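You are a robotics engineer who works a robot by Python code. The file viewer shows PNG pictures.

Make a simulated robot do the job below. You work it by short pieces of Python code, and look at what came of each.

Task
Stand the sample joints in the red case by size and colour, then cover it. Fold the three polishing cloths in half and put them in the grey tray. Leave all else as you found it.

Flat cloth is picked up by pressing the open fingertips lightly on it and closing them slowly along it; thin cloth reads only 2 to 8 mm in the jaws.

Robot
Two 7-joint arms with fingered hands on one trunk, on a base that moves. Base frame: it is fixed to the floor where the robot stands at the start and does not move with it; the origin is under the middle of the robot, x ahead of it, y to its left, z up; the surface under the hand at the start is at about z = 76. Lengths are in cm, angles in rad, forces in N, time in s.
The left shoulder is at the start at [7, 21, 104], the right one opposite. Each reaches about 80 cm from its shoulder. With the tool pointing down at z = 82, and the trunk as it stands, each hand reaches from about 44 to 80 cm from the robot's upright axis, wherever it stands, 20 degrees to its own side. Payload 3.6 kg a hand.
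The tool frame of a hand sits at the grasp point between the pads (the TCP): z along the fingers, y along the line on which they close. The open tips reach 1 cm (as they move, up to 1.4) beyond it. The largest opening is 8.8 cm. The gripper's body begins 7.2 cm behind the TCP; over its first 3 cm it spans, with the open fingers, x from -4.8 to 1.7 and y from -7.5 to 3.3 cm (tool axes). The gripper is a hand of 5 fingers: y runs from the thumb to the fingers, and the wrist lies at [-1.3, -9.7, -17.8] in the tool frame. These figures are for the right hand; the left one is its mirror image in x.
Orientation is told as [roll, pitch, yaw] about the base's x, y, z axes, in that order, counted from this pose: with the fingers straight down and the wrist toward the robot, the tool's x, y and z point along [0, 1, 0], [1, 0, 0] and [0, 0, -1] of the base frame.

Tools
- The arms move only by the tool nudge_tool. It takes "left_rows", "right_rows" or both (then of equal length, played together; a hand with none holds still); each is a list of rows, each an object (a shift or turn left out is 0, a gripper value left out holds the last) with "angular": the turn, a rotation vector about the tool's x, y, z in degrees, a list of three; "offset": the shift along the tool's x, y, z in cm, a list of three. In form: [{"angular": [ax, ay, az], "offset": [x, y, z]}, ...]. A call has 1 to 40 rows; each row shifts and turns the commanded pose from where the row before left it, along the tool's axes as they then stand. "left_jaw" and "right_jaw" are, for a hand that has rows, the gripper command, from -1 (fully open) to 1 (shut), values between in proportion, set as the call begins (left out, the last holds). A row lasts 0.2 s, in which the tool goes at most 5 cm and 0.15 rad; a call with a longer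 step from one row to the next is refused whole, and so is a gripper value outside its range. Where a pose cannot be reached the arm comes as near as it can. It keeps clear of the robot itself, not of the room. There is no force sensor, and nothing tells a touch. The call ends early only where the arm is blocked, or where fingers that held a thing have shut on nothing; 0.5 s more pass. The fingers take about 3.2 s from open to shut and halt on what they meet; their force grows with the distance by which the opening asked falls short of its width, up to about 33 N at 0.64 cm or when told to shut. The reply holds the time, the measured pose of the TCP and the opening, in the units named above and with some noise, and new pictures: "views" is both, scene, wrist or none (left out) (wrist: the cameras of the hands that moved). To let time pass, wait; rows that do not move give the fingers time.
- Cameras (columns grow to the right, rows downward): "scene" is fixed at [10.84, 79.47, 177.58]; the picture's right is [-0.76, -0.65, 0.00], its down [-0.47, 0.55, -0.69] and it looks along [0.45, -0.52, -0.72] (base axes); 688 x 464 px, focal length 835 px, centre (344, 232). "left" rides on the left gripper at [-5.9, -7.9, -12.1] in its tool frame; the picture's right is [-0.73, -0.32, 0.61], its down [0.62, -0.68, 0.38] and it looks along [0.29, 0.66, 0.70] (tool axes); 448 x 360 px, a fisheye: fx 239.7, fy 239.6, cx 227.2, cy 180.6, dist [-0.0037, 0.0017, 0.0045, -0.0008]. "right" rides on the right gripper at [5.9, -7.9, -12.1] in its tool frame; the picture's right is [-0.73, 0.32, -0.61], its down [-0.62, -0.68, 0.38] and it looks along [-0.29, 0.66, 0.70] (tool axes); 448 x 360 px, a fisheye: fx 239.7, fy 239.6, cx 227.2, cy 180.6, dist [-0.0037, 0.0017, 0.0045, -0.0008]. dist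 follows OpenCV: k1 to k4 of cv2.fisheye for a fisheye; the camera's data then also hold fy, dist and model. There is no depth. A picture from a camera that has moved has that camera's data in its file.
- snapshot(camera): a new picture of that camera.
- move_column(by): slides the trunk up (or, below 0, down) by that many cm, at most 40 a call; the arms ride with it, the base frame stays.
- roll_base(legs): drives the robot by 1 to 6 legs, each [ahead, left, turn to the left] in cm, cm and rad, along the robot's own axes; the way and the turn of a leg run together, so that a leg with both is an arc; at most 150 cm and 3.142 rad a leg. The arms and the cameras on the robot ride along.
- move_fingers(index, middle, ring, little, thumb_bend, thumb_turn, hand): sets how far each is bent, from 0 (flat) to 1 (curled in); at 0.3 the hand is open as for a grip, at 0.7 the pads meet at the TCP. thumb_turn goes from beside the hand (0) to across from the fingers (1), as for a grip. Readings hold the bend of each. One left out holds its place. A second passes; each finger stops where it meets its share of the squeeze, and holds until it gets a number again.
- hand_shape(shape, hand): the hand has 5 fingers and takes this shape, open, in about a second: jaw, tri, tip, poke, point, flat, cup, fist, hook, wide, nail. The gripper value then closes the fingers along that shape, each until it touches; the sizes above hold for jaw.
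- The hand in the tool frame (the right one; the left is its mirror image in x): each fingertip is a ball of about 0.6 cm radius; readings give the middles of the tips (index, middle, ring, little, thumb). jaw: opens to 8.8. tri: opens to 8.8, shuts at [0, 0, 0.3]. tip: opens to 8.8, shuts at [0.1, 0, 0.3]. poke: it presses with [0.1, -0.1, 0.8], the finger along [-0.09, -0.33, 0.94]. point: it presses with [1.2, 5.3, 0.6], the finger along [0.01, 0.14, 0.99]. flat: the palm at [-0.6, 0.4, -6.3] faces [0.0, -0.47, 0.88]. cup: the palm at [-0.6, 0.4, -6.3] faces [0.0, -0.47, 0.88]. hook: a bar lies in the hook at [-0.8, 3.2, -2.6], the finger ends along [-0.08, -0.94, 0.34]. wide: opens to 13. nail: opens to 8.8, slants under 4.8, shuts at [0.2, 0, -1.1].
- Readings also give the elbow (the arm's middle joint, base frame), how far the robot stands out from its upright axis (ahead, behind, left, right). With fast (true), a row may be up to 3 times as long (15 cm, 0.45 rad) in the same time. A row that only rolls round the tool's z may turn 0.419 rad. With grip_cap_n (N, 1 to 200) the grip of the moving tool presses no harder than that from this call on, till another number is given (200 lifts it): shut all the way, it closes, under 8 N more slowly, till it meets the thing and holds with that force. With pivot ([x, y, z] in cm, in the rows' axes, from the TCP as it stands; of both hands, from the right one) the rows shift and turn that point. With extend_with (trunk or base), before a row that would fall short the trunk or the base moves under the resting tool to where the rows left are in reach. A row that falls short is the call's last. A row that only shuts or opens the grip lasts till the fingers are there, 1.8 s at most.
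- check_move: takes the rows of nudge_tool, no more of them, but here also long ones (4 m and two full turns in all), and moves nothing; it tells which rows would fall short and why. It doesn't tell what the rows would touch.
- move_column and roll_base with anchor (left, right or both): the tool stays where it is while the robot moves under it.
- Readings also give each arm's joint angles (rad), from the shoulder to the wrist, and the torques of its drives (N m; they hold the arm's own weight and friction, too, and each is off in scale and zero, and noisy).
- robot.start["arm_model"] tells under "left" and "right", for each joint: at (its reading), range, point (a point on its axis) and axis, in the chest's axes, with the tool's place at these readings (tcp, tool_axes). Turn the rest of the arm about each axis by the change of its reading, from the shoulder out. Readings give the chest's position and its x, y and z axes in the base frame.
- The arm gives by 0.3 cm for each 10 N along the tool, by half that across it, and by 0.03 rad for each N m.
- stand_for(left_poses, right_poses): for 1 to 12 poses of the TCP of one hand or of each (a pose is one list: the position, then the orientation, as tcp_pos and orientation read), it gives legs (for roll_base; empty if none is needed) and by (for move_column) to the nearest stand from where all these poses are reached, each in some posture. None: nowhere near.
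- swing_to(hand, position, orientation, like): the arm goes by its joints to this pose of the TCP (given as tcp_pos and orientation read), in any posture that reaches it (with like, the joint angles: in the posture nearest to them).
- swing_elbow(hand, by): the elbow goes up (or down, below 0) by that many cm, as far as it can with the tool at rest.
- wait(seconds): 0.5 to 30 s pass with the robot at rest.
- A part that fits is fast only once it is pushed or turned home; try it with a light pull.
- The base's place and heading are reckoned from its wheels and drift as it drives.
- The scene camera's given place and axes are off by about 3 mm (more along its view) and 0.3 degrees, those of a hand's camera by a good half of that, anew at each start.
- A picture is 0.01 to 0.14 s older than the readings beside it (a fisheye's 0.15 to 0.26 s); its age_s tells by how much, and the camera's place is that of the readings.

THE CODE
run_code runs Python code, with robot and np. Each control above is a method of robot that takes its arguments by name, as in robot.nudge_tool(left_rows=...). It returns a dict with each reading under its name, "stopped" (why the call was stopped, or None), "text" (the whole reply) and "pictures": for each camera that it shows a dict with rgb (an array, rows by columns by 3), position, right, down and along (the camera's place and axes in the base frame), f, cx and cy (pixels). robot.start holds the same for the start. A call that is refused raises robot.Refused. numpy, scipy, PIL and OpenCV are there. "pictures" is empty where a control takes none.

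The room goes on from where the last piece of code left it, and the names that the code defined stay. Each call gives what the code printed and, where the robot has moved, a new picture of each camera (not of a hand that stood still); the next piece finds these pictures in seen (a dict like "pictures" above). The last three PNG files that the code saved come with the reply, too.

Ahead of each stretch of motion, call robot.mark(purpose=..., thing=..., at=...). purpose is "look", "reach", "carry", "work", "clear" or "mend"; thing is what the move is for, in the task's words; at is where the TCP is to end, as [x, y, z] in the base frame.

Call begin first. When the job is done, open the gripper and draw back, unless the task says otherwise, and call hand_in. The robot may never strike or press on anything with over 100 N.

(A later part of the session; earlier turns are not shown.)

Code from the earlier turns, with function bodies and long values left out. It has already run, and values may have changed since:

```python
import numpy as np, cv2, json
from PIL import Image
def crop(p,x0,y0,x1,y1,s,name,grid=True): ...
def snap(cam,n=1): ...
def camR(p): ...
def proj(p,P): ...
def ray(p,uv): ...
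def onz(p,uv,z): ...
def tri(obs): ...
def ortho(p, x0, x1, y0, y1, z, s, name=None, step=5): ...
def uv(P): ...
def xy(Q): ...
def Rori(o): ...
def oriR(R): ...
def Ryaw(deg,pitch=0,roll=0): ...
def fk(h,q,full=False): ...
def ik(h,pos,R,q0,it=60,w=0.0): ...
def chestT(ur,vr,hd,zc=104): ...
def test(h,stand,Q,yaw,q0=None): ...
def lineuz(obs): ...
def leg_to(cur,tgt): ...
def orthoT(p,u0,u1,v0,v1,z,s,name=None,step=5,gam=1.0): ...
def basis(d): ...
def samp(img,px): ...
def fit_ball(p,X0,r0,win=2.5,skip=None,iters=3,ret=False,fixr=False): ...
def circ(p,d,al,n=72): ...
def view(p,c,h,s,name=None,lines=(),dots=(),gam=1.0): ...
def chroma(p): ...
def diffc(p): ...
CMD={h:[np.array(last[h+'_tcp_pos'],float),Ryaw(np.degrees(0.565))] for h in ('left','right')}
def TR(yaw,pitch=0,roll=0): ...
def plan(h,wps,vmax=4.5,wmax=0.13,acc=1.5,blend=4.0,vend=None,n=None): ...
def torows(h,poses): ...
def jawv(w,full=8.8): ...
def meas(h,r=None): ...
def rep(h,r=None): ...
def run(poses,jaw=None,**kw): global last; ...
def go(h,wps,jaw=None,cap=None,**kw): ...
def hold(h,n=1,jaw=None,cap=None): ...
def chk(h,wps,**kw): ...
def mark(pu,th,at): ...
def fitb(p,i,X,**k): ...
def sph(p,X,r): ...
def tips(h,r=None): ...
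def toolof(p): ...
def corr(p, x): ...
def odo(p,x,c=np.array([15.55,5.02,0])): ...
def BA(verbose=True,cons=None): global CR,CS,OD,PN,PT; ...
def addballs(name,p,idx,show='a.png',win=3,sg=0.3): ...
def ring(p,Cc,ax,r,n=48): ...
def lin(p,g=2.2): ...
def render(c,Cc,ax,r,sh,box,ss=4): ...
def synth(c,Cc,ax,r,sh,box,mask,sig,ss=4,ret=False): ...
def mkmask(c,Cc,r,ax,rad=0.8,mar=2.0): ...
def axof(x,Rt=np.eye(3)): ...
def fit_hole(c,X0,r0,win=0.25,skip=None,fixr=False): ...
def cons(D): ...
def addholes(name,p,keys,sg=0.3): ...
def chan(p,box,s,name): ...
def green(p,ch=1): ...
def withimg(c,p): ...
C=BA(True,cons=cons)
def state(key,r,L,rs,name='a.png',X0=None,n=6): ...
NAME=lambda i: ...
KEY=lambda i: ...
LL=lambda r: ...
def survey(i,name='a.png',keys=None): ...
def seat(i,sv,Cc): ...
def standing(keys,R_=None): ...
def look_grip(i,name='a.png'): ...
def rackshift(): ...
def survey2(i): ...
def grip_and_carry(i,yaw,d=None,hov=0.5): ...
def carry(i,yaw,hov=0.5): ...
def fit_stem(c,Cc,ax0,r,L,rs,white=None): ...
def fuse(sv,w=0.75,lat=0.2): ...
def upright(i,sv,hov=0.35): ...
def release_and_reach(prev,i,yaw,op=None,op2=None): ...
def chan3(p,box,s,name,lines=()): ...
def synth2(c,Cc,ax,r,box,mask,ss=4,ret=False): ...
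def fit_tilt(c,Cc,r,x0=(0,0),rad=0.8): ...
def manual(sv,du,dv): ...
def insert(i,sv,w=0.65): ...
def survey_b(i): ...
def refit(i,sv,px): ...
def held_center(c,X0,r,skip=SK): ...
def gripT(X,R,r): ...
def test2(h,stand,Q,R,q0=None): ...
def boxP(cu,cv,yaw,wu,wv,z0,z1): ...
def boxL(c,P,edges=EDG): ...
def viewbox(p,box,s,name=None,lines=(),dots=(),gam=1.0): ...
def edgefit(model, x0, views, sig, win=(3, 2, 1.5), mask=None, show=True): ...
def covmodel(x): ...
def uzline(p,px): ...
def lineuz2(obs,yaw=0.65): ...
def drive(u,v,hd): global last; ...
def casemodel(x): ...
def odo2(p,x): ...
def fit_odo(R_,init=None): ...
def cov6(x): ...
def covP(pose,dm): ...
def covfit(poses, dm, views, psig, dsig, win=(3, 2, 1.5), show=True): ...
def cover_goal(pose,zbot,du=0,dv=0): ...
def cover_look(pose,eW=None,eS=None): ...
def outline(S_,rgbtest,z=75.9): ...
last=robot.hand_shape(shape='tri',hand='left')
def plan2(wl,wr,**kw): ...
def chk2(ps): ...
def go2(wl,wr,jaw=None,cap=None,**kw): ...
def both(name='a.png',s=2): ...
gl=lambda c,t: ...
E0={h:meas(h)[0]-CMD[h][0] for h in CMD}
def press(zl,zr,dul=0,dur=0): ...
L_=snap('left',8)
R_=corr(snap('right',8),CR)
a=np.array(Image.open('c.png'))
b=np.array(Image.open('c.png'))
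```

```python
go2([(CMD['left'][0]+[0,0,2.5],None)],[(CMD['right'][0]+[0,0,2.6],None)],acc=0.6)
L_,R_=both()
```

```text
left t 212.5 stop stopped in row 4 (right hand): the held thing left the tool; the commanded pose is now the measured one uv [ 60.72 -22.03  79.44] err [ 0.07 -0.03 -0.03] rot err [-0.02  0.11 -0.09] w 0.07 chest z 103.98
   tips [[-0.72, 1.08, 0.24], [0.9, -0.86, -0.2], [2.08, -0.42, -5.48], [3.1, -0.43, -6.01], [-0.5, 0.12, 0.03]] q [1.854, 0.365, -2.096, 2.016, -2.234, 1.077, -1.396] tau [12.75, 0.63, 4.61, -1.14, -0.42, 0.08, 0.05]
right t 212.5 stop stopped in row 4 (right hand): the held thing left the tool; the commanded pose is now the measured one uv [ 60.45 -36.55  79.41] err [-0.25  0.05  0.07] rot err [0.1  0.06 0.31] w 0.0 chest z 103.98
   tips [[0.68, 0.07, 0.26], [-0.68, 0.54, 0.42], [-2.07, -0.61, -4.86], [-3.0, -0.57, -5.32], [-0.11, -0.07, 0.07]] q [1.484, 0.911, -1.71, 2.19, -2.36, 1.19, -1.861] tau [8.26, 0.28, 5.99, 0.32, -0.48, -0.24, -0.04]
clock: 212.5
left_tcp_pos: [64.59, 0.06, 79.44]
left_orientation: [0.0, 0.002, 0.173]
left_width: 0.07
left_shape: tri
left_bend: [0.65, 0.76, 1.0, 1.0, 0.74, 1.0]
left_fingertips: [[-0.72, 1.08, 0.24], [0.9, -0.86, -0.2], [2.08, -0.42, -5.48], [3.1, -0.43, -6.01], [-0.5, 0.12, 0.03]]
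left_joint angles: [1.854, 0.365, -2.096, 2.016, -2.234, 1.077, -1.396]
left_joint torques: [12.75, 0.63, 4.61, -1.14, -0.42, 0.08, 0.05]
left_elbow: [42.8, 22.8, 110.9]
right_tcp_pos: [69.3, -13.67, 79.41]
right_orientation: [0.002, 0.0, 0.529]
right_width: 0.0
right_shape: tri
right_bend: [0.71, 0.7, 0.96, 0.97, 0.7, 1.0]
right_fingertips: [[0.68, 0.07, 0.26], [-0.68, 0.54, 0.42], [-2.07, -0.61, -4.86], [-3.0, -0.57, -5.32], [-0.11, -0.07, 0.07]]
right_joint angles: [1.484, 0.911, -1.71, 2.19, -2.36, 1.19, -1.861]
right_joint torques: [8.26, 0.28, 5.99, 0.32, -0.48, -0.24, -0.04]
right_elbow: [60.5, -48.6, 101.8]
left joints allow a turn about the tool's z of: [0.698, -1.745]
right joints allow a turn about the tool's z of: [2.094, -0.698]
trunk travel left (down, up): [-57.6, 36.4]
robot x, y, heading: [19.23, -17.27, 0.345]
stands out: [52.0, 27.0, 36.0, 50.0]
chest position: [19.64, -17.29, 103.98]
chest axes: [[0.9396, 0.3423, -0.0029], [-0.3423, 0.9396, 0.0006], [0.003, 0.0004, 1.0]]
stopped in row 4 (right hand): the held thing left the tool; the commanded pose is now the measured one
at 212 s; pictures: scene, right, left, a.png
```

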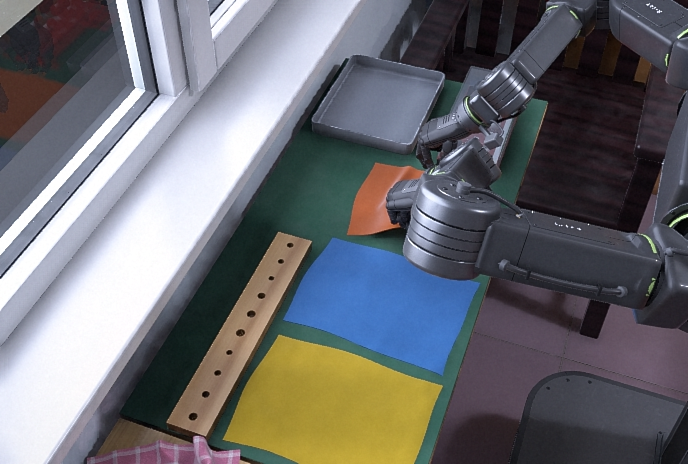

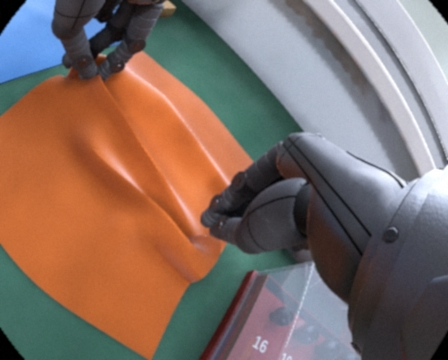

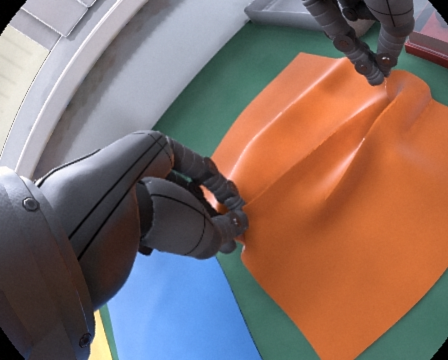

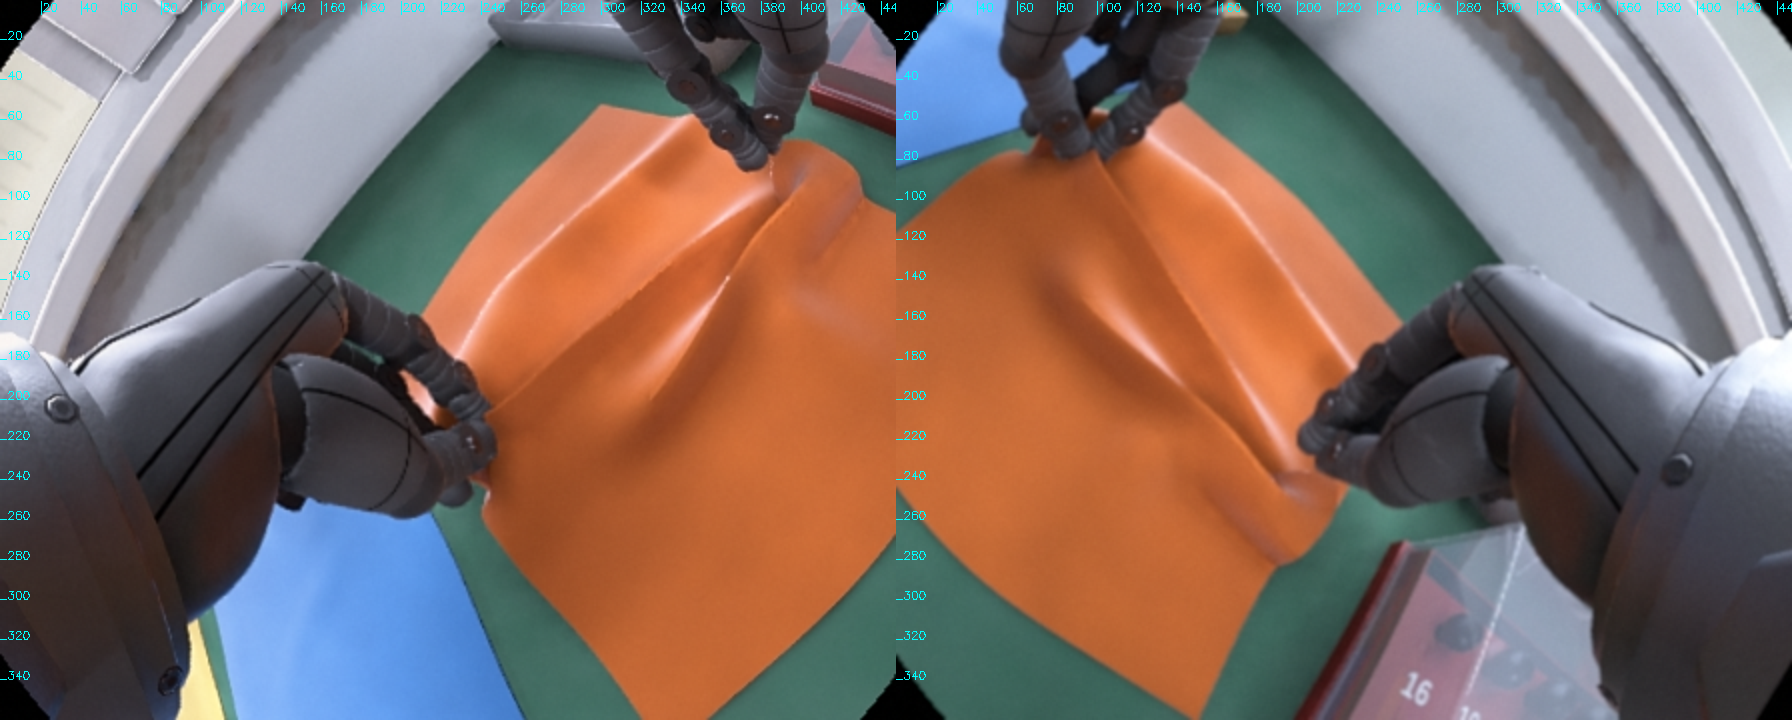

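```python
import inspect
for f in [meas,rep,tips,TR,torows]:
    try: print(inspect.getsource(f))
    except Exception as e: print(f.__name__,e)
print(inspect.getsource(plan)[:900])
for h in CMD:
    print(h, uv(CMD[h][0]), uv(meas(h)[0]))
print(E0)
L_,R_=both('a.png')
S_=withimg(C['S'],snap('scene',4))
viewbox(S_,(0,0,688,464),2,'s.png')
orthoT(S_,44,90,-70,26,75.9,10,'o.png')
```

```text
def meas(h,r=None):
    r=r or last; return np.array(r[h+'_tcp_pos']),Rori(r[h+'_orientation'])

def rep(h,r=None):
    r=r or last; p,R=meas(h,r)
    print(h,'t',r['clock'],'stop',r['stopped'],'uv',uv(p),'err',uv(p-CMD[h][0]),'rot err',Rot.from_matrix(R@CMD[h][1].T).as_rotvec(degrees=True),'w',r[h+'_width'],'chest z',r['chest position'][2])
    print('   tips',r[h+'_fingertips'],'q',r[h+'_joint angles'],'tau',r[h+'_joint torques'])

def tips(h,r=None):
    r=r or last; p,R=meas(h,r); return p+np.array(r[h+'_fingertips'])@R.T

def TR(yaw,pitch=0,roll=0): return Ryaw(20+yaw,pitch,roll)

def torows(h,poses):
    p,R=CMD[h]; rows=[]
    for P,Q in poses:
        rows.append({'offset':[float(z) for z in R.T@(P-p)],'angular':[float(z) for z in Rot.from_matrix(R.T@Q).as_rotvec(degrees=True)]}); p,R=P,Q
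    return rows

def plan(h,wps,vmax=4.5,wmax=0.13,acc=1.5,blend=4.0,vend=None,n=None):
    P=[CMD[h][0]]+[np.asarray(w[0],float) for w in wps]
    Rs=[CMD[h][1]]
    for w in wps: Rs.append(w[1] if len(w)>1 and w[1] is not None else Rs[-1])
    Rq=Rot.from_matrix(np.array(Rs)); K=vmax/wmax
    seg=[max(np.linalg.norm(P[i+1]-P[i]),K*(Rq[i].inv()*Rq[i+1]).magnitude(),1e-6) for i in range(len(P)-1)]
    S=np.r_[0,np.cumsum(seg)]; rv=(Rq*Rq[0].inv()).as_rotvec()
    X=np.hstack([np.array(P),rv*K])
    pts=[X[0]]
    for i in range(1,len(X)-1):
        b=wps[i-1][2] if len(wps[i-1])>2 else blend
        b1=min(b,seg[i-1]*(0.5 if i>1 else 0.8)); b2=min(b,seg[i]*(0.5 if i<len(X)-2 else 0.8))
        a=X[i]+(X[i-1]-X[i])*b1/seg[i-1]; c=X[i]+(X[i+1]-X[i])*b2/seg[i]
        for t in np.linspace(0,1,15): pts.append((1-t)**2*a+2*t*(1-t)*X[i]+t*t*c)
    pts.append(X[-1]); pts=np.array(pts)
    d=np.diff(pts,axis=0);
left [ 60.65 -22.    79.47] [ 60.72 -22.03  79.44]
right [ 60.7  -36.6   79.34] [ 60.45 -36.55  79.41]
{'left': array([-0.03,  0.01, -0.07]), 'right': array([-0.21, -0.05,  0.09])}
at 212 s; pictures: a.png, s.png, o.png
```

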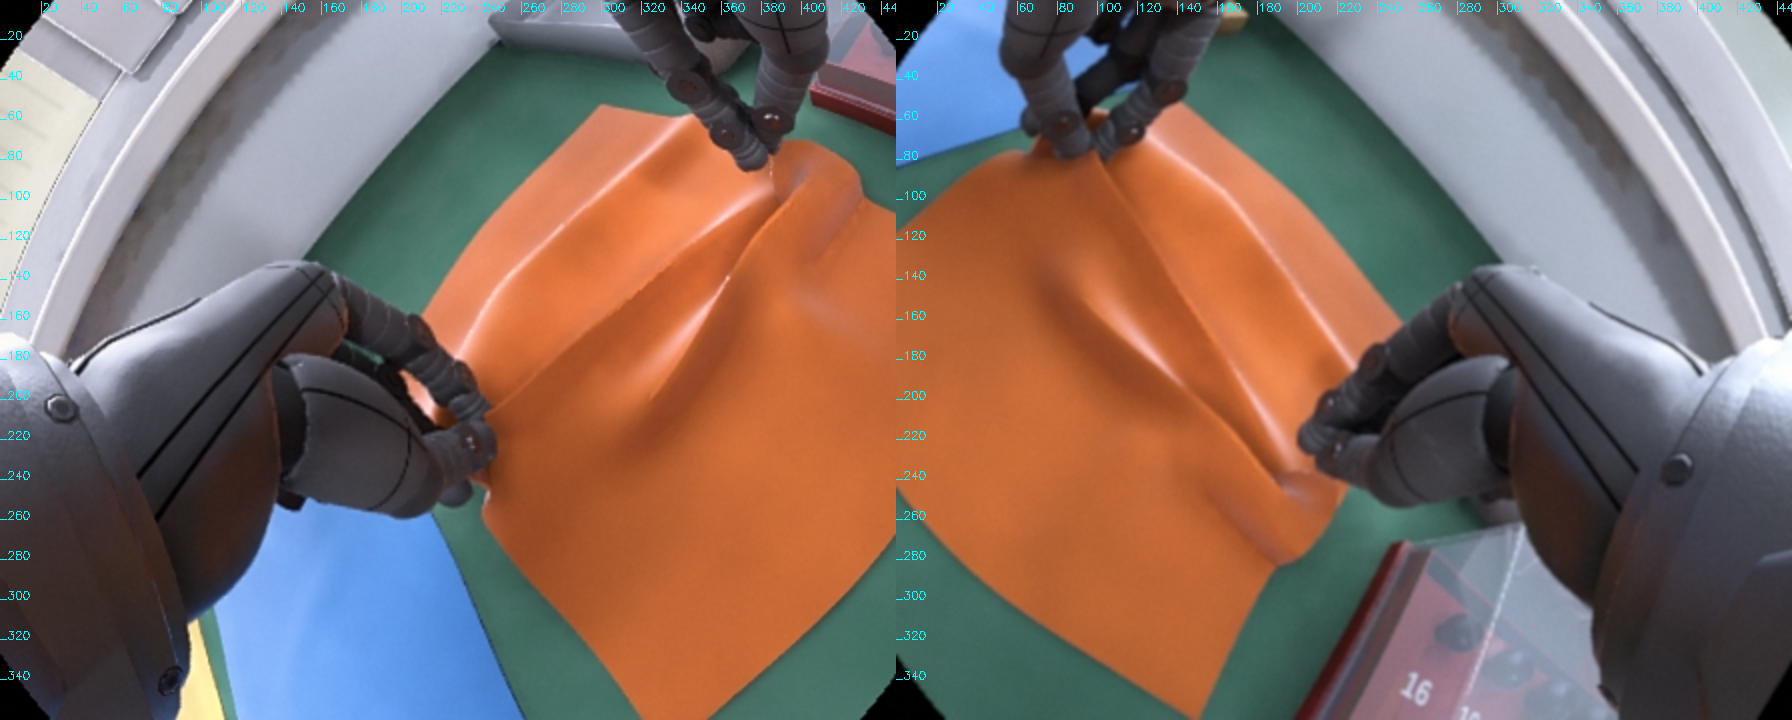

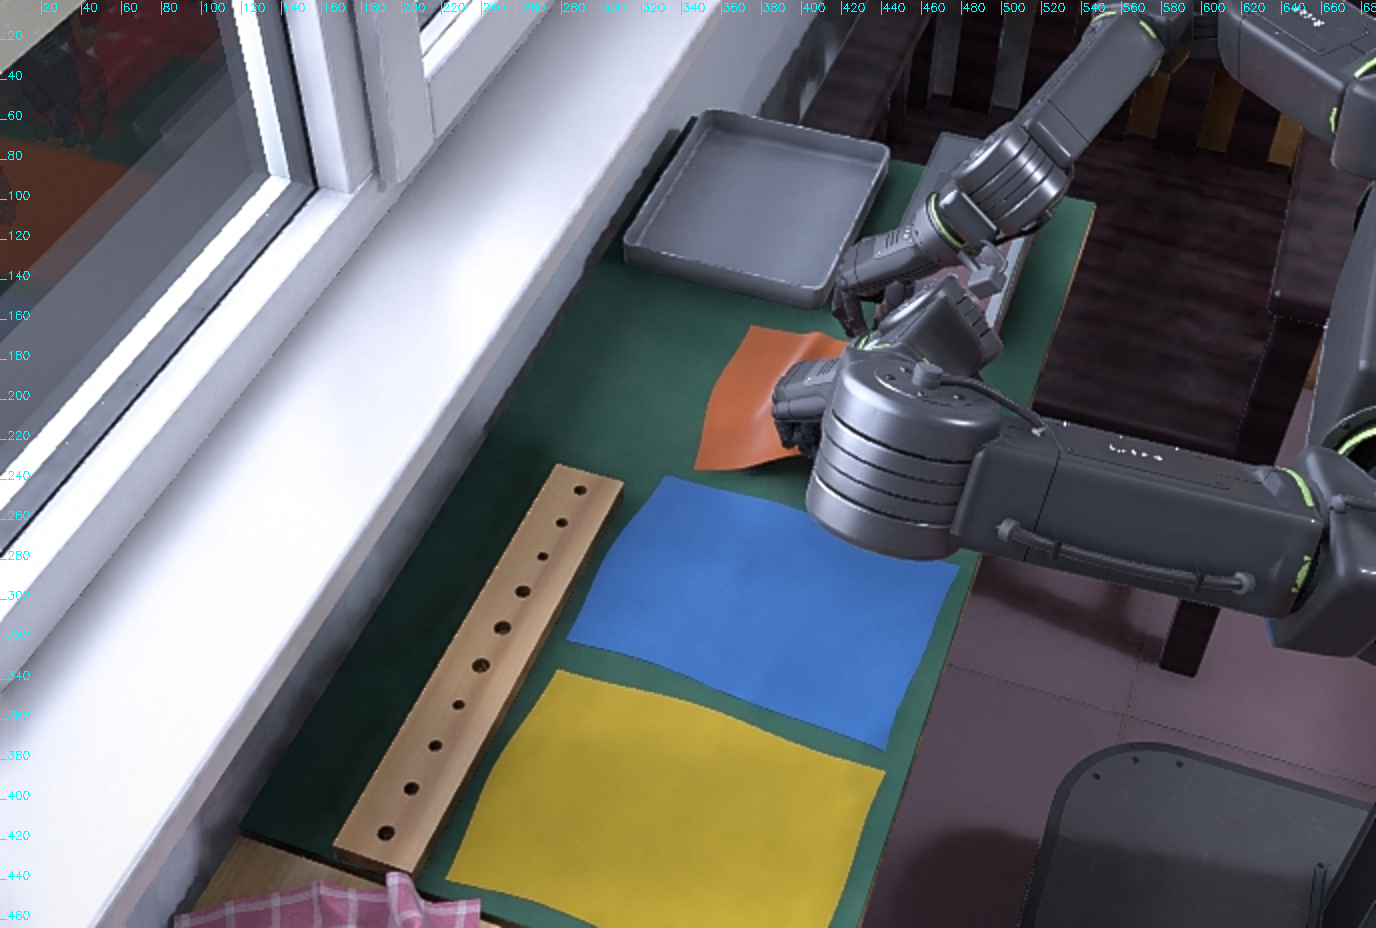

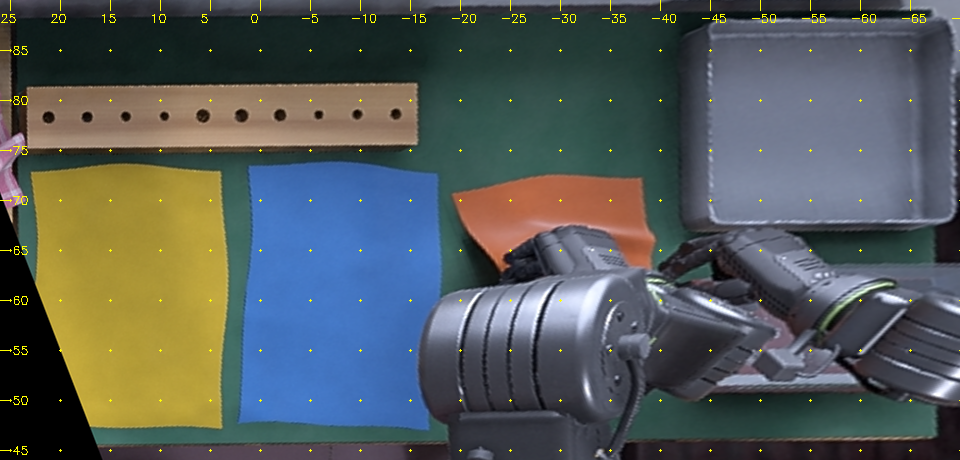

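```python
L_=snap('left',8); R_=corr(snap('right',8),CR)
a=viewbox(L_,(320,20,448,148),7,gam=0.8); b=viewbox(R_,(40,20,168,148),7,gam=0.8)
Image.fromarray(np.hstack([a,b])).save('a.png')
a=viewbox(R_,(150,170,278,298),7,gam=0.8); b=viewbox(L_,(170,160,298,288),7,gam=0.8)
Image.fromarray(np.hstack([a,b])).save('b.png')
for h in CMD: print(h,uv(tips(h)))
```

```text
left [[ 61.65 -22.93  79.2 ]
 [ 60.03 -21.    79.64]
 [ 60.68 -19.92  84.92]
 [ 60.85 -18.91  85.45]
 [ 60.75 -22.55  79.41]]
right [[ 60.39 -35.87  79.15]
 [ 61.1  -37.12  78.99]
 [ 60.22 -38.7   84.27]
 [ 60.42 -39.61  84.72]
 [ 60.4  -36.67  79.34]]
at 212 s; pictures: a.png, b.png
```

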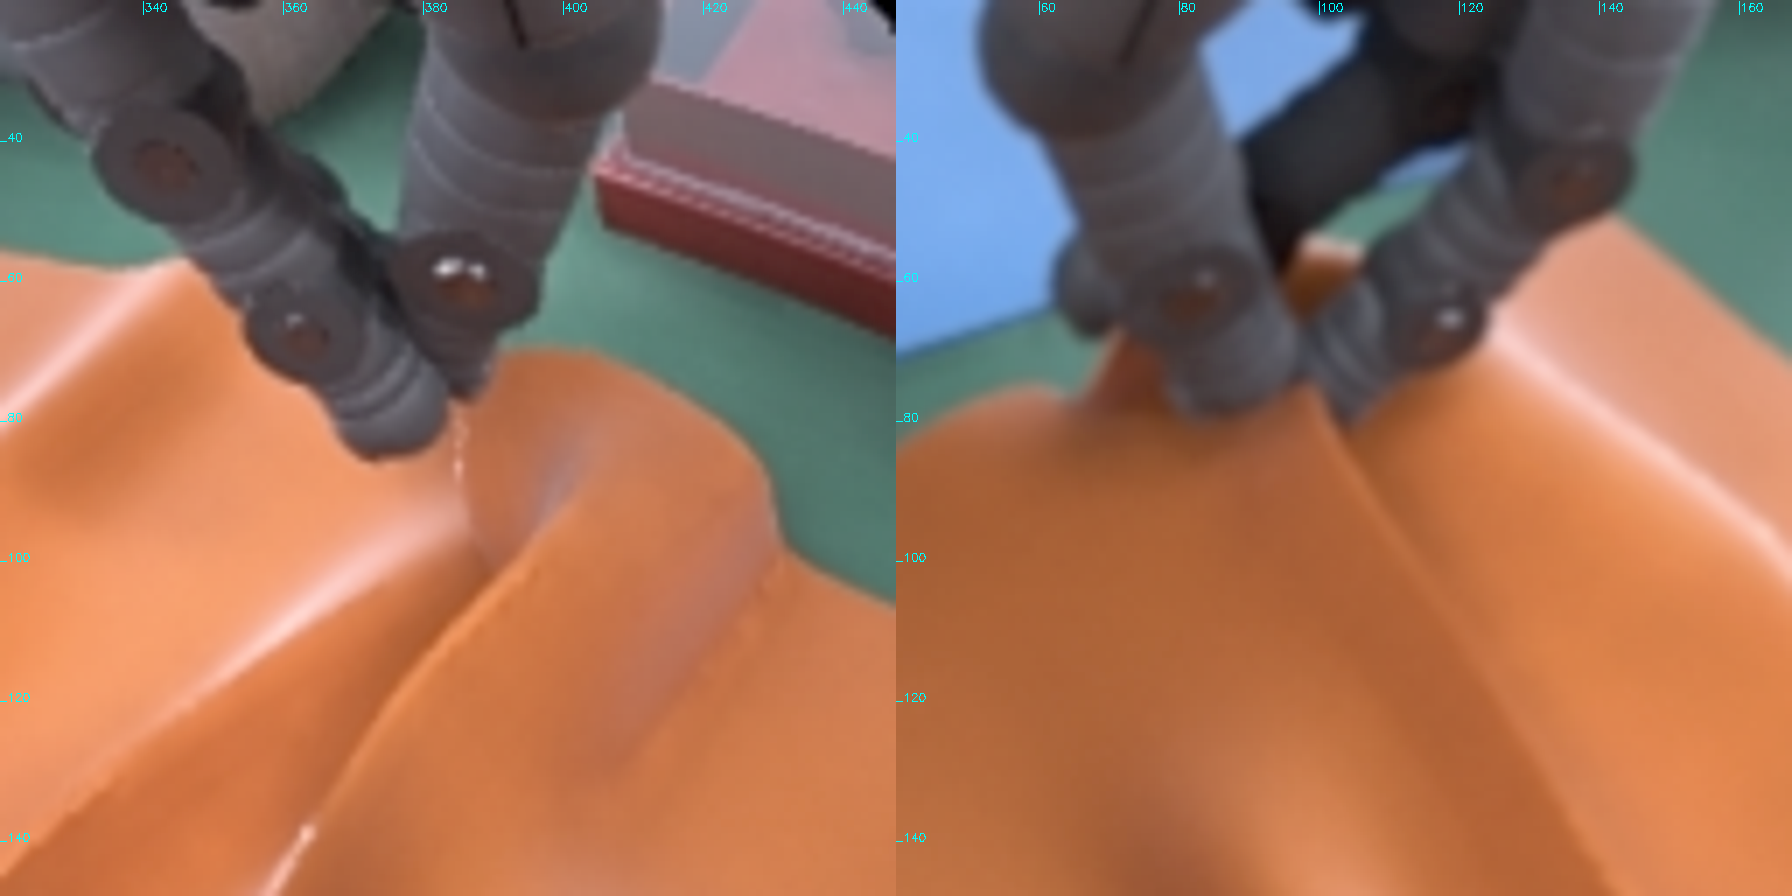

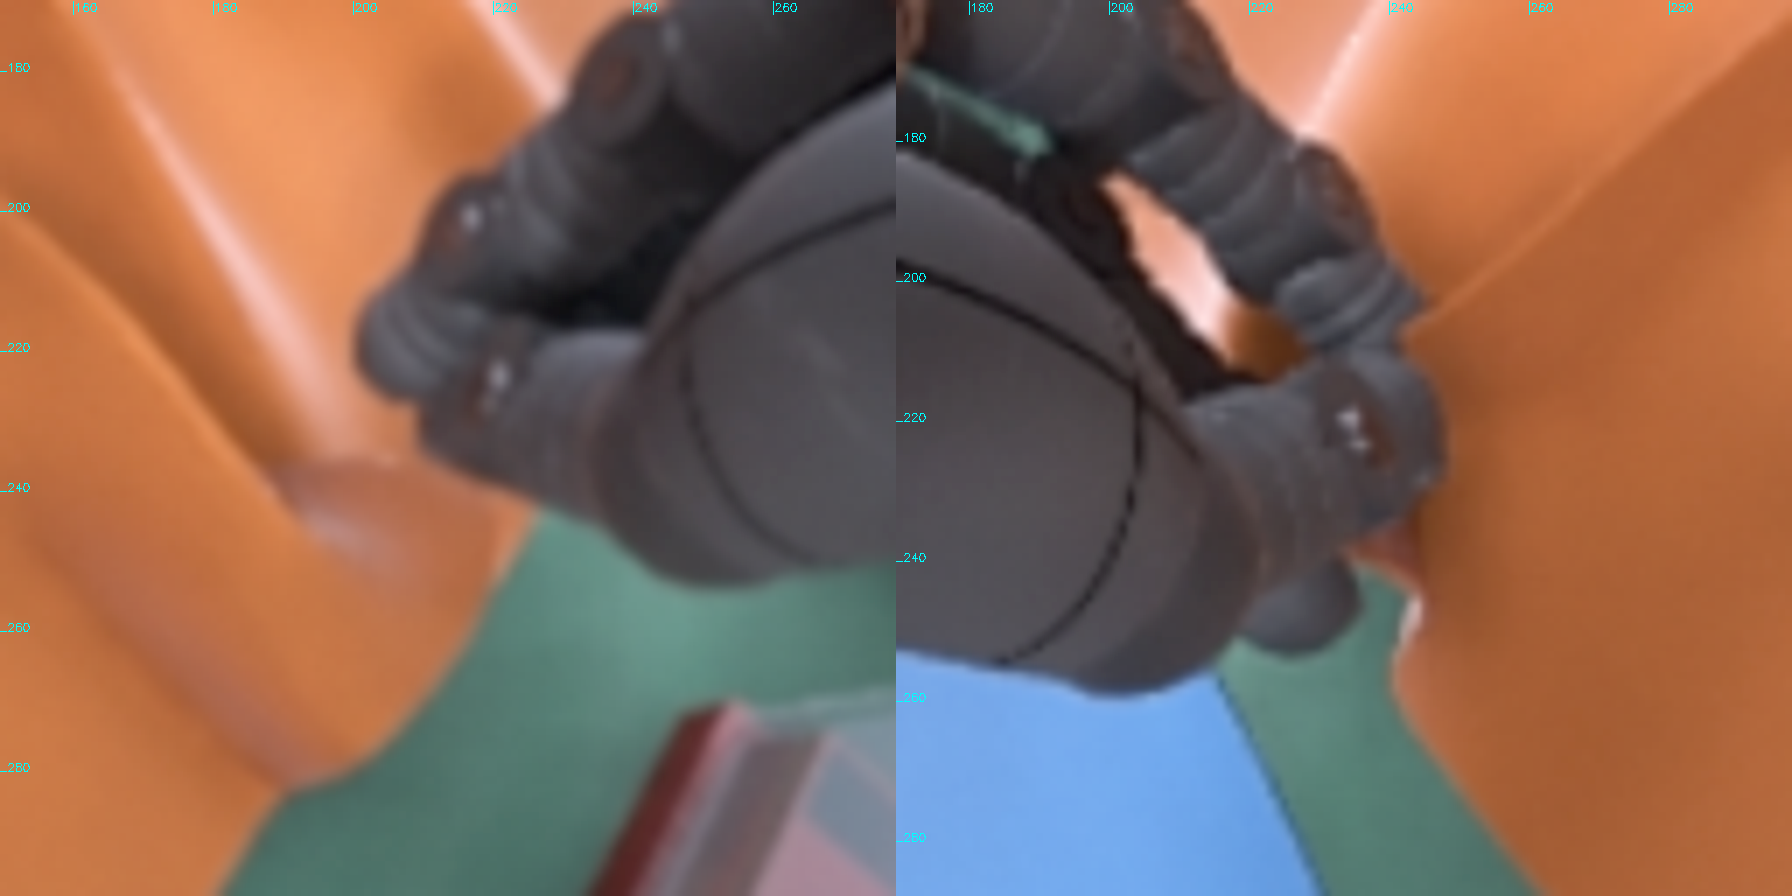

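```python
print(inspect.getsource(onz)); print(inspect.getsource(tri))
for nm,q in [('near-right corner',(151,359)),('right edge 1',(170,320)),('right edge loop base',(191,283)),('near edge',(100,329)),('near edge',(40,290)),('near edge',(1,246)),('far-left corner',(142,52)),('left edge base',(64,78))]:
    print(nm,uv(onz(R_,q,76.0)))
for nm,q in [('far-right corner',(300,52)),('far edge',(260,96)),('far edge',(226,131)),('left edge',(241,258)),('left edge',(280,305)),('left edge',(320,358)),('near edge',(356,358)),('near edge',(446,270)),('right loop base',(431,98))]:
    print('L',nm,uv(onz(L_,q,76.0)))
print('loop apex',uv(tri([R_,L_],[(221,250),(400,70)])[0]) if False else '')
a=orthoT(R_,44,76,-44,-14,76.0,22,'a.png',step=2); b=orthoT(L_,44,76,-44,-14,76.0,22,'b.png',step=2)
Image.fromarray(np.hstack([np.array(Image.open('b.png')),np.array(Image.open('a.png'))])).save('c.png')
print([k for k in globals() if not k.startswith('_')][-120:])
```

```text
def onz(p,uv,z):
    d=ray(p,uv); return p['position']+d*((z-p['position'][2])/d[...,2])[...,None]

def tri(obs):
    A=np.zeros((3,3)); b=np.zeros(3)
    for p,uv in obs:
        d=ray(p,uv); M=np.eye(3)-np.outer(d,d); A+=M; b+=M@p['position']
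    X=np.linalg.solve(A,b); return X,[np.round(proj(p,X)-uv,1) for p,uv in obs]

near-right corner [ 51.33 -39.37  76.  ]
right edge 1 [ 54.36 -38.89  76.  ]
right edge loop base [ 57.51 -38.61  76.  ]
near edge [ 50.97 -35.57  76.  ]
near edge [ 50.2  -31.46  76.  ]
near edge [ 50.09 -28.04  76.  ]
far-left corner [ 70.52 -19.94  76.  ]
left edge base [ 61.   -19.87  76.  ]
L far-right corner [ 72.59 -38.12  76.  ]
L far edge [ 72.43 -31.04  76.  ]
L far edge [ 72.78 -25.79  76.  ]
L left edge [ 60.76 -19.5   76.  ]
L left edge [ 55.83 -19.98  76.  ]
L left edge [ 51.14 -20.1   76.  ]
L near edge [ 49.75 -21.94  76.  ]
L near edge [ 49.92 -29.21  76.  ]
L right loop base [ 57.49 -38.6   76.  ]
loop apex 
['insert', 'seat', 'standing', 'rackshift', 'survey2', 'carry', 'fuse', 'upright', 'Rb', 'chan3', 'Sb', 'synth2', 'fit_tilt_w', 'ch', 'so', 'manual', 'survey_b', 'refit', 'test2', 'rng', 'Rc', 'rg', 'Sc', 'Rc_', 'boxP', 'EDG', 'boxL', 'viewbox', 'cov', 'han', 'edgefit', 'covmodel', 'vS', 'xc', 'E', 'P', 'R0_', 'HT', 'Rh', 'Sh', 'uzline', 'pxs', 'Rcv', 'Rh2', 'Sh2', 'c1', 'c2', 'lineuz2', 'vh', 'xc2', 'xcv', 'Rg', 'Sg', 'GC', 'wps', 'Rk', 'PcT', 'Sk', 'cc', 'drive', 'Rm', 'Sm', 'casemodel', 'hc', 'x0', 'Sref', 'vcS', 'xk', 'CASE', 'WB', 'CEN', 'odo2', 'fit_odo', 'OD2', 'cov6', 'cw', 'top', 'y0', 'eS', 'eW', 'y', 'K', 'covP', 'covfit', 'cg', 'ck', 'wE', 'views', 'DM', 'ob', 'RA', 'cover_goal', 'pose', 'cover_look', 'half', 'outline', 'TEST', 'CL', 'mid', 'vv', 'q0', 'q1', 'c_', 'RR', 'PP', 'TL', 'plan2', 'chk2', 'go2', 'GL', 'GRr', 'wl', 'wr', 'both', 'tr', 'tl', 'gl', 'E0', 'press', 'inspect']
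at 212 s; pictures: a.png, b.png, c.png
```

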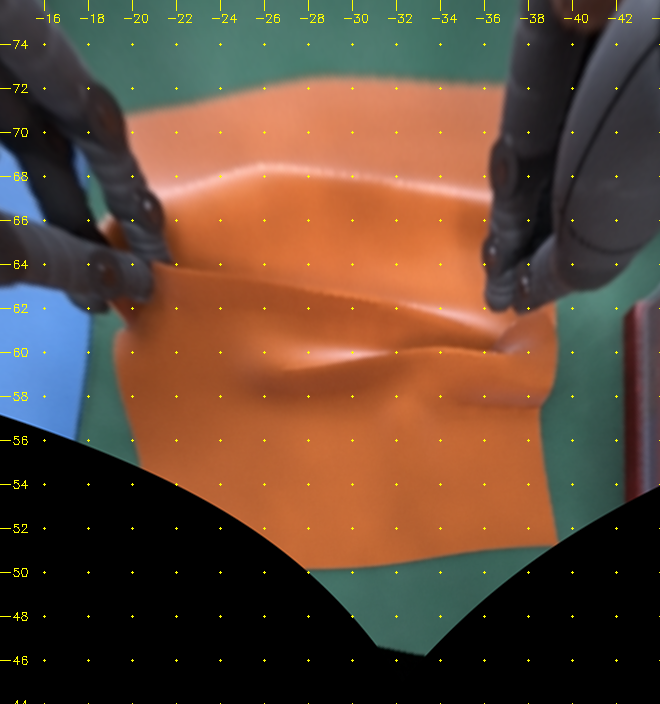

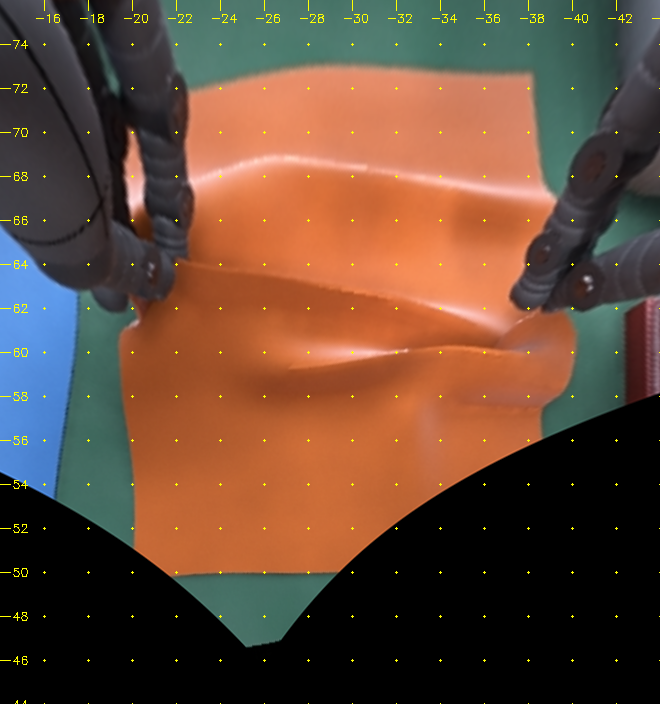

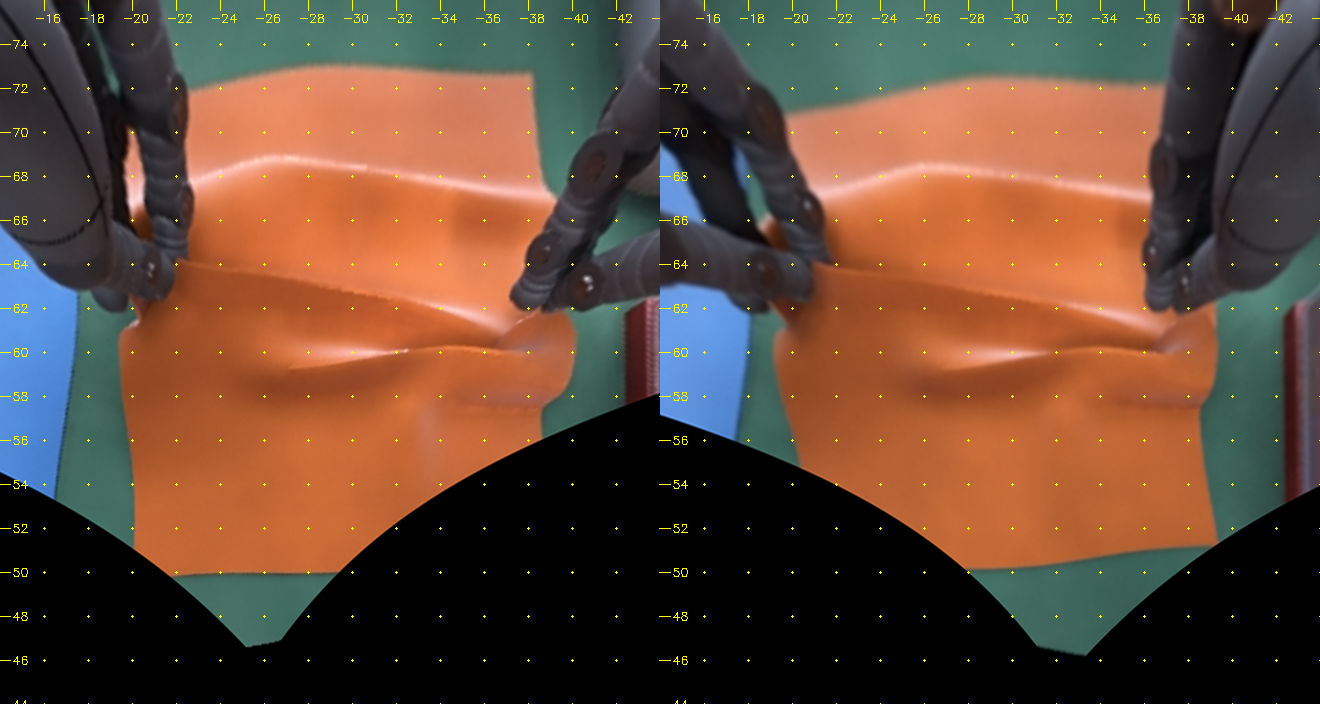

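```python
for h in CMD: CMD[h]=list(meas(h))
LOG=[]
def tp(tag=''):
    LOG.append((tag,{k:v for k,v in last.items() if k!='pictures'}))
    for h in CMD:
        t=uv(tips(h)); f=np.array(last[h+'_fingertips'])
        print(h,'w',last[h+'_width'],'bend',last[h+'_bend'],'| idx',t[0],'mid',t[1],'th',t[4],'| tool z',f[[0,1,4],2],'y',f[[0,1,4],1])
pl=CMD['left'][0]; pr=CMD['right'][0]
wl=[(pl+[0,0,2.6],None,1.5),(xy([68.6,-22.2,81.0]),TR(-10,5),2.0),(xy([68.6,-22.2,78.2]),None)]
wr=[(xy([69.4,-36.8,80.8]),TR(10,5),2.0),(xy([69.4,-36.8,78.1]),None)]
a=plan('left',wl,acc=1.0); a=[tuple(CMD['left'])]*3+a; b=plan('right',wr,n=len(a),acc=1.0)
print(len(a),len(b)); chk2({'left':a,'right':b})
mark('mend','orange polishing cloth',xy([69.4,-36.8,78.1]))
run({'left':a,'right':b},jawv(2.0)); tp('free w2')
L_,R_=both('a.png')
```

```text
10 10
every row is in reach
left fingertips at the last pose, as now bent (base frame): [[73.2, 2.1, 77.9], [71.0, 3.4, 78.5], [71.7, 4.7, 83.8], [71.6, 5.7, 84.3], [72.2, 2.2, 78.2]]
right fingertips at the last pose, as now bent (base frame): [[77.4, -10.2, 77.8], [78.5, -11.2, 77.7], [78.6, -12.7, 83.0], [79.1, -13.5, 83.5], [77.8, -10.9, 78.0]]
left t 215.0 stop None uv [ 68.61 -22.21  78.2 ] err [ 0.01 -0.01  0.  ] rot err [0.1  0.12 0.02] w 2.06 chest z 103.98
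   tips [[-0.78, 1.58, 0.25], [0.69, 1.59, 0.44], [2.1, -0.59, -4.7], [3.11, -0.72, -5.22], [-0.02, -1.67, 0.16]] q [1.784, 0.29, -2.079, 1.618, -1.983, 0.927, -1.761] tau [14.3, 0.18, 4.96, -1.99, -0.42, -0.16, 0.07]
right t 215.0 stop None uv [ 69.37 -36.75  78.09] err [-0.03  0.05 -0.01] rot err [ 0.14 -0.01 -0.22] w 2.1 chest z 103.98
   tips [[0.64, 1.6, 0.44], [-0.67, 1.55, 0.35], [-2.14, -0.56, -4.63], [-3.09, -0.56, -5.22], [0.04, -1.64, 0.18]] q [1.487, 0.737, -1.682, 1.747, -2.138, 1.072, -2.133] tau [9.82, -1.42, 6.93, -0.54, -0.38, -0.43, 0.04]
left w 2.06 bend [0.61, 0.6, 0.95, 0.96, 0.6, 1.0] | idx [ 70.01 -23.24  77.81] mid [ 70.25 -21.79  77.62] th [ 66.96 -21.94  78.19] | tool z [0.25 0.44 0.16] y [ 1.58  1.59 -1.67]
right w 2.1 bend [0.61, 0.61, 0.95, 0.96, 0.6, 1.0] | idx [ 70.8  -35.86  77.52] mid [ 70.98 -37.16  77.61] th [ 67.74 -36.99  78.05] | tool z [0.44 0.35 0.18] y [ 1.6   1.55 -1.64]
at 215 s; pictures: scene, right, left, a.png
```

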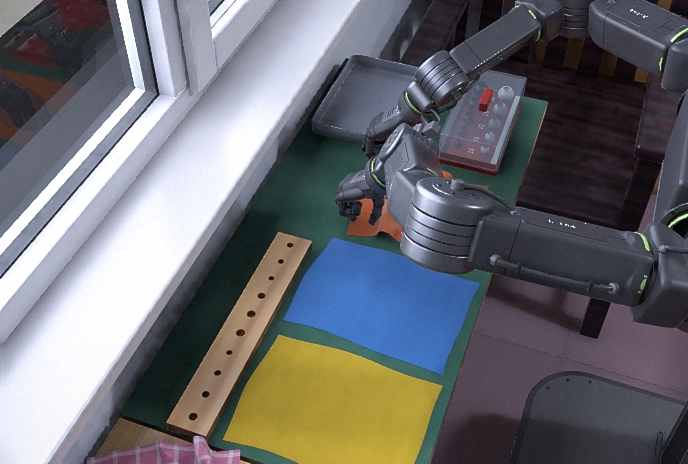

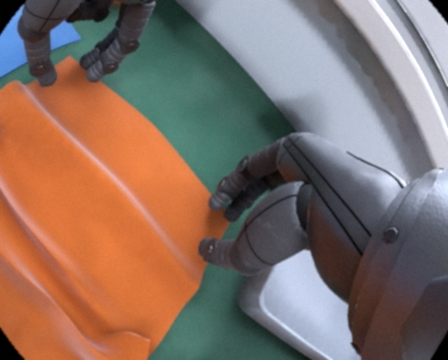

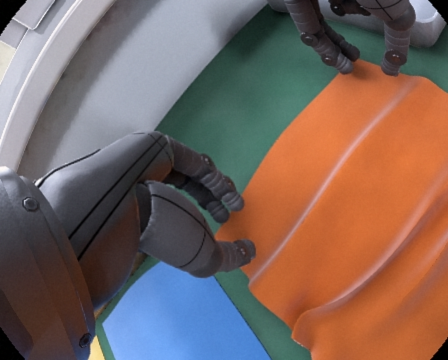

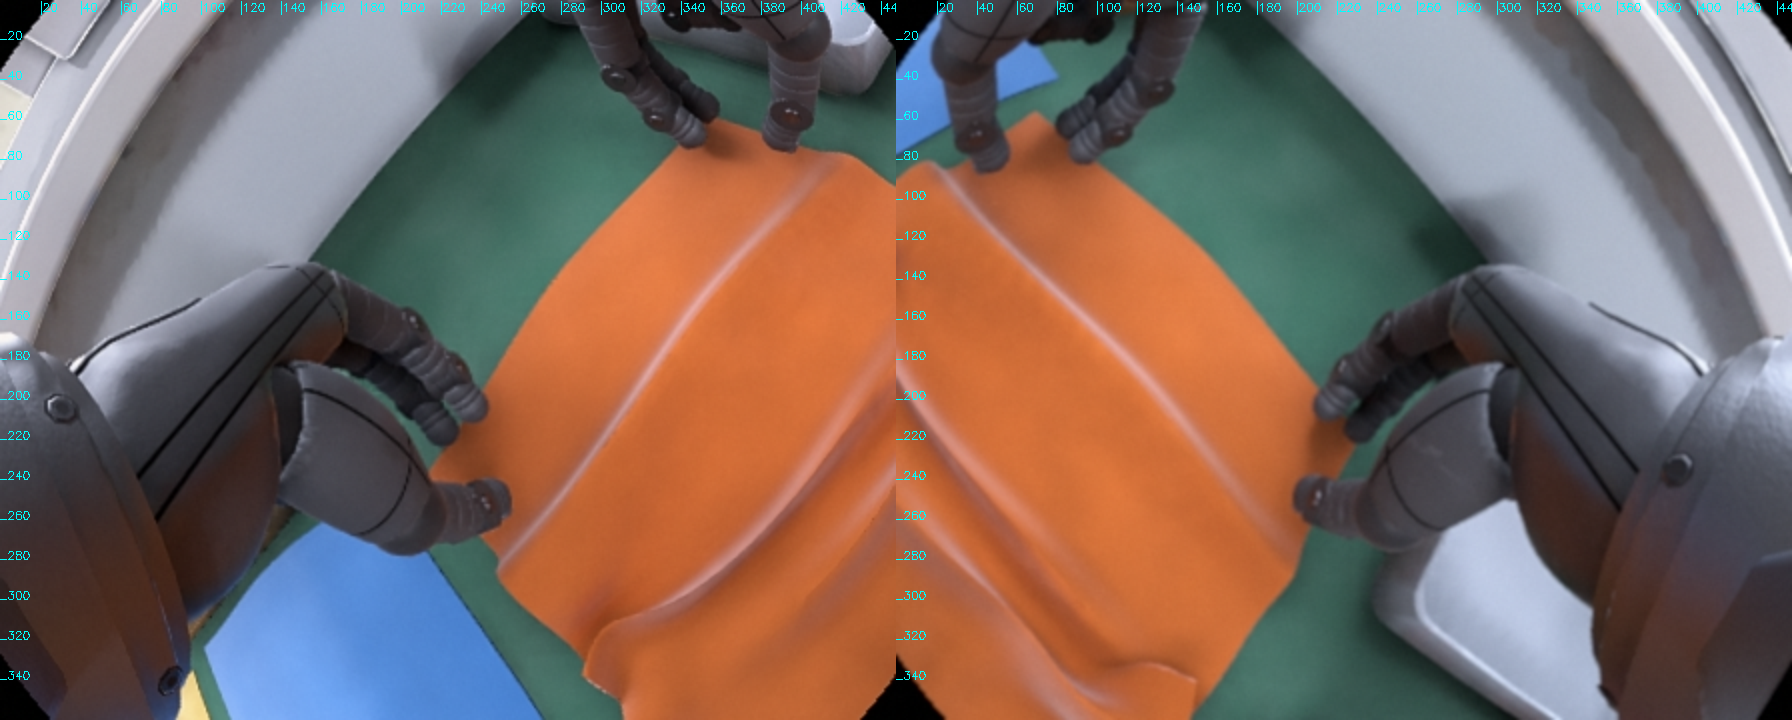

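```python
E0={h:np.zeros(3) for h in CMD}
go2([(xy([68.45,-22.2,77.02]),None)],[(xy([69.3,-36.8,77.0]),None)],acc=0.6,vend=0.3); tp('press')
```

```text
left t 216.2 stop None uv [ 68.49 -22.22  77.23] err [ 0.04 -0.02  0.21] rot err [ 0.13 -0.11 -0.1 ] w 2.1 chest z 104.0
   tips [[-0.78, 1.58, 0.25], [0.73, 1.69, 0.3], [2.1, -0.59, -4.7], [3.11, -0.72, -5.22], [-0.02, -1.67, 0.16]] q [1.765, 0.286, -2.087, 1.614, -2.012, 0.916, -1.74] tau [12.34, 0.14, 3.73, -0.72, -0.08, 0.04, 0.04]
right t 216.2 stop None uv [ 69.36 -36.77  77.23] err [0.06 0.03 0.23] rot err [ 0.36 -0.28 -0.22] w 2.1 chest z 104.0
   tips [[0.71, 1.65, 0.29], [-0.67, 1.55, 0.35], [-2.14, -0.56, -4.63], [-3.09, -0.56, -5.22], [0.04, -1.64, 0.18]] q [1.468, 0.735, -1.689, 1.742, -2.161, 1.054, -2.124] tau [7.55, -0.76, 3.38, -0.49, 0.28, 0.11, -0.02]
left w 2.1 bend [0.61, 0.61, 0.95, 0.96, 0.6, 1.0] | idx [ 69.88 -23.26  76.85] mid [ 70.25 -21.79  76.79] th [ 66.84 -21.94  77.21] | tool z [0.25 0.3  0.16] y [ 1.58  1.69 -1.67]
right w 2.1 bend [0.61, 0.61, 0.95, 0.96, 0.6, 1.0] | idx [ 70.83 -35.79  76.81] mid [ 70.97 -37.17  76.76] th [ 67.73 -37.01  77.18] | tool z [0.29 0.35 0.18] y [ 1.65  1.55 -1.64]
at 216 s; pictures: scene, right, left
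```

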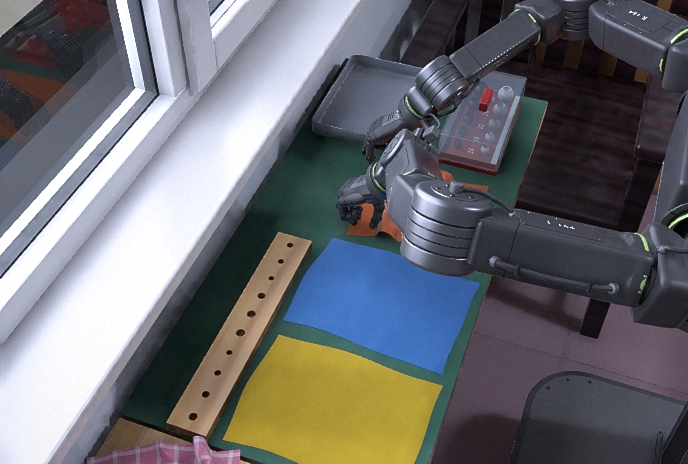

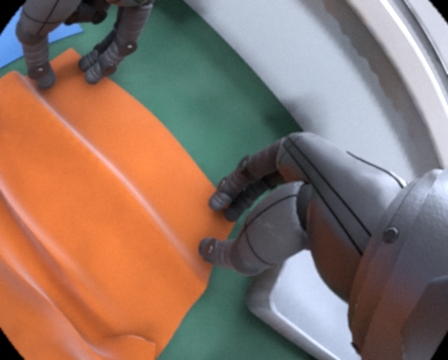

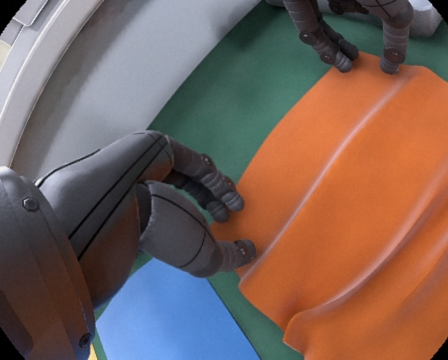

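```python
go2([(xy([74.0,-22.2,77.08]),None)],[(xy([73.9,-36.8,77.08]),None)],acc=0.6,vmax=1.3,vend=0.5); tp('drag')
L_,R_=both('a.png')
S_=withimg(C['S'],snap('scene',4)); orthoT(S_,44,90,-70,26,75.9,10,'o.png')
```

```text
left t 218.2 stop None uv [ 73.93 -22.22  77.22] err [-0.07 -0.02  0.14] rot err [ 0.12  0.   -0.04] w 2.13 chest z 103.99
   tips [[-0.67, 1.78, 0.22], [0.73, 1.69, 0.3], [2.1, -0.59, -4.7], [3.11, -0.72, -5.22], [-0.02, -1.67, 0.16]] q [1.705, 0.215, -2.058, 1.332, -1.876, 0.859, -1.981] tau [14.65, 0.67, 4.18, -1.91, -0.43, -0.3, 0.1]
right t 218.2 stop None uv [ 73.85 -36.77  77.21] err [-0.05  0.03  0.13] rot err [ 0.19 -0.11 -0.1 ] w 2.17 chest z 103.99
   tips [[0.71, 1.65, 0.29], [-0.67, 1.55, 0.35], [-2.14, -0.56, -4.63], [-3.09, -0.56, -5.22], [0.04, -1.64, 0.18]] q [1.466, 0.635, -1.672, 1.511, -2.075, 1.0, -2.265] tau [10.23, -0.48, 5.13, -1.16, -0.44, -0.37, 0.09]
left w 2.13 bend [0.6, 0.61, 0.95, 0.96, 0.61, 1.0] | idx [ 75.54 -23.18  76.84] mid [ 75.69 -21.78  76.78] th [ 72.28 -21.94  77.21] | tool z [0.22 0.3  0.16] y [ 1.78  1.69 -1.67]
right w 2.17 bend [0.61, 0.61, 0.95, 0.96, 0.6, 1.0] | idx [ 75.32 -35.79  76.78] mid [ 75.46 -37.16  76.73] th [ 72.22 -37.01  77.17] | tool z [0.29 0.35 0.18] y [ 1.65  1.55 -1.64]
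at 218 s; pictures: scene, right, left, a.png, o.png
```

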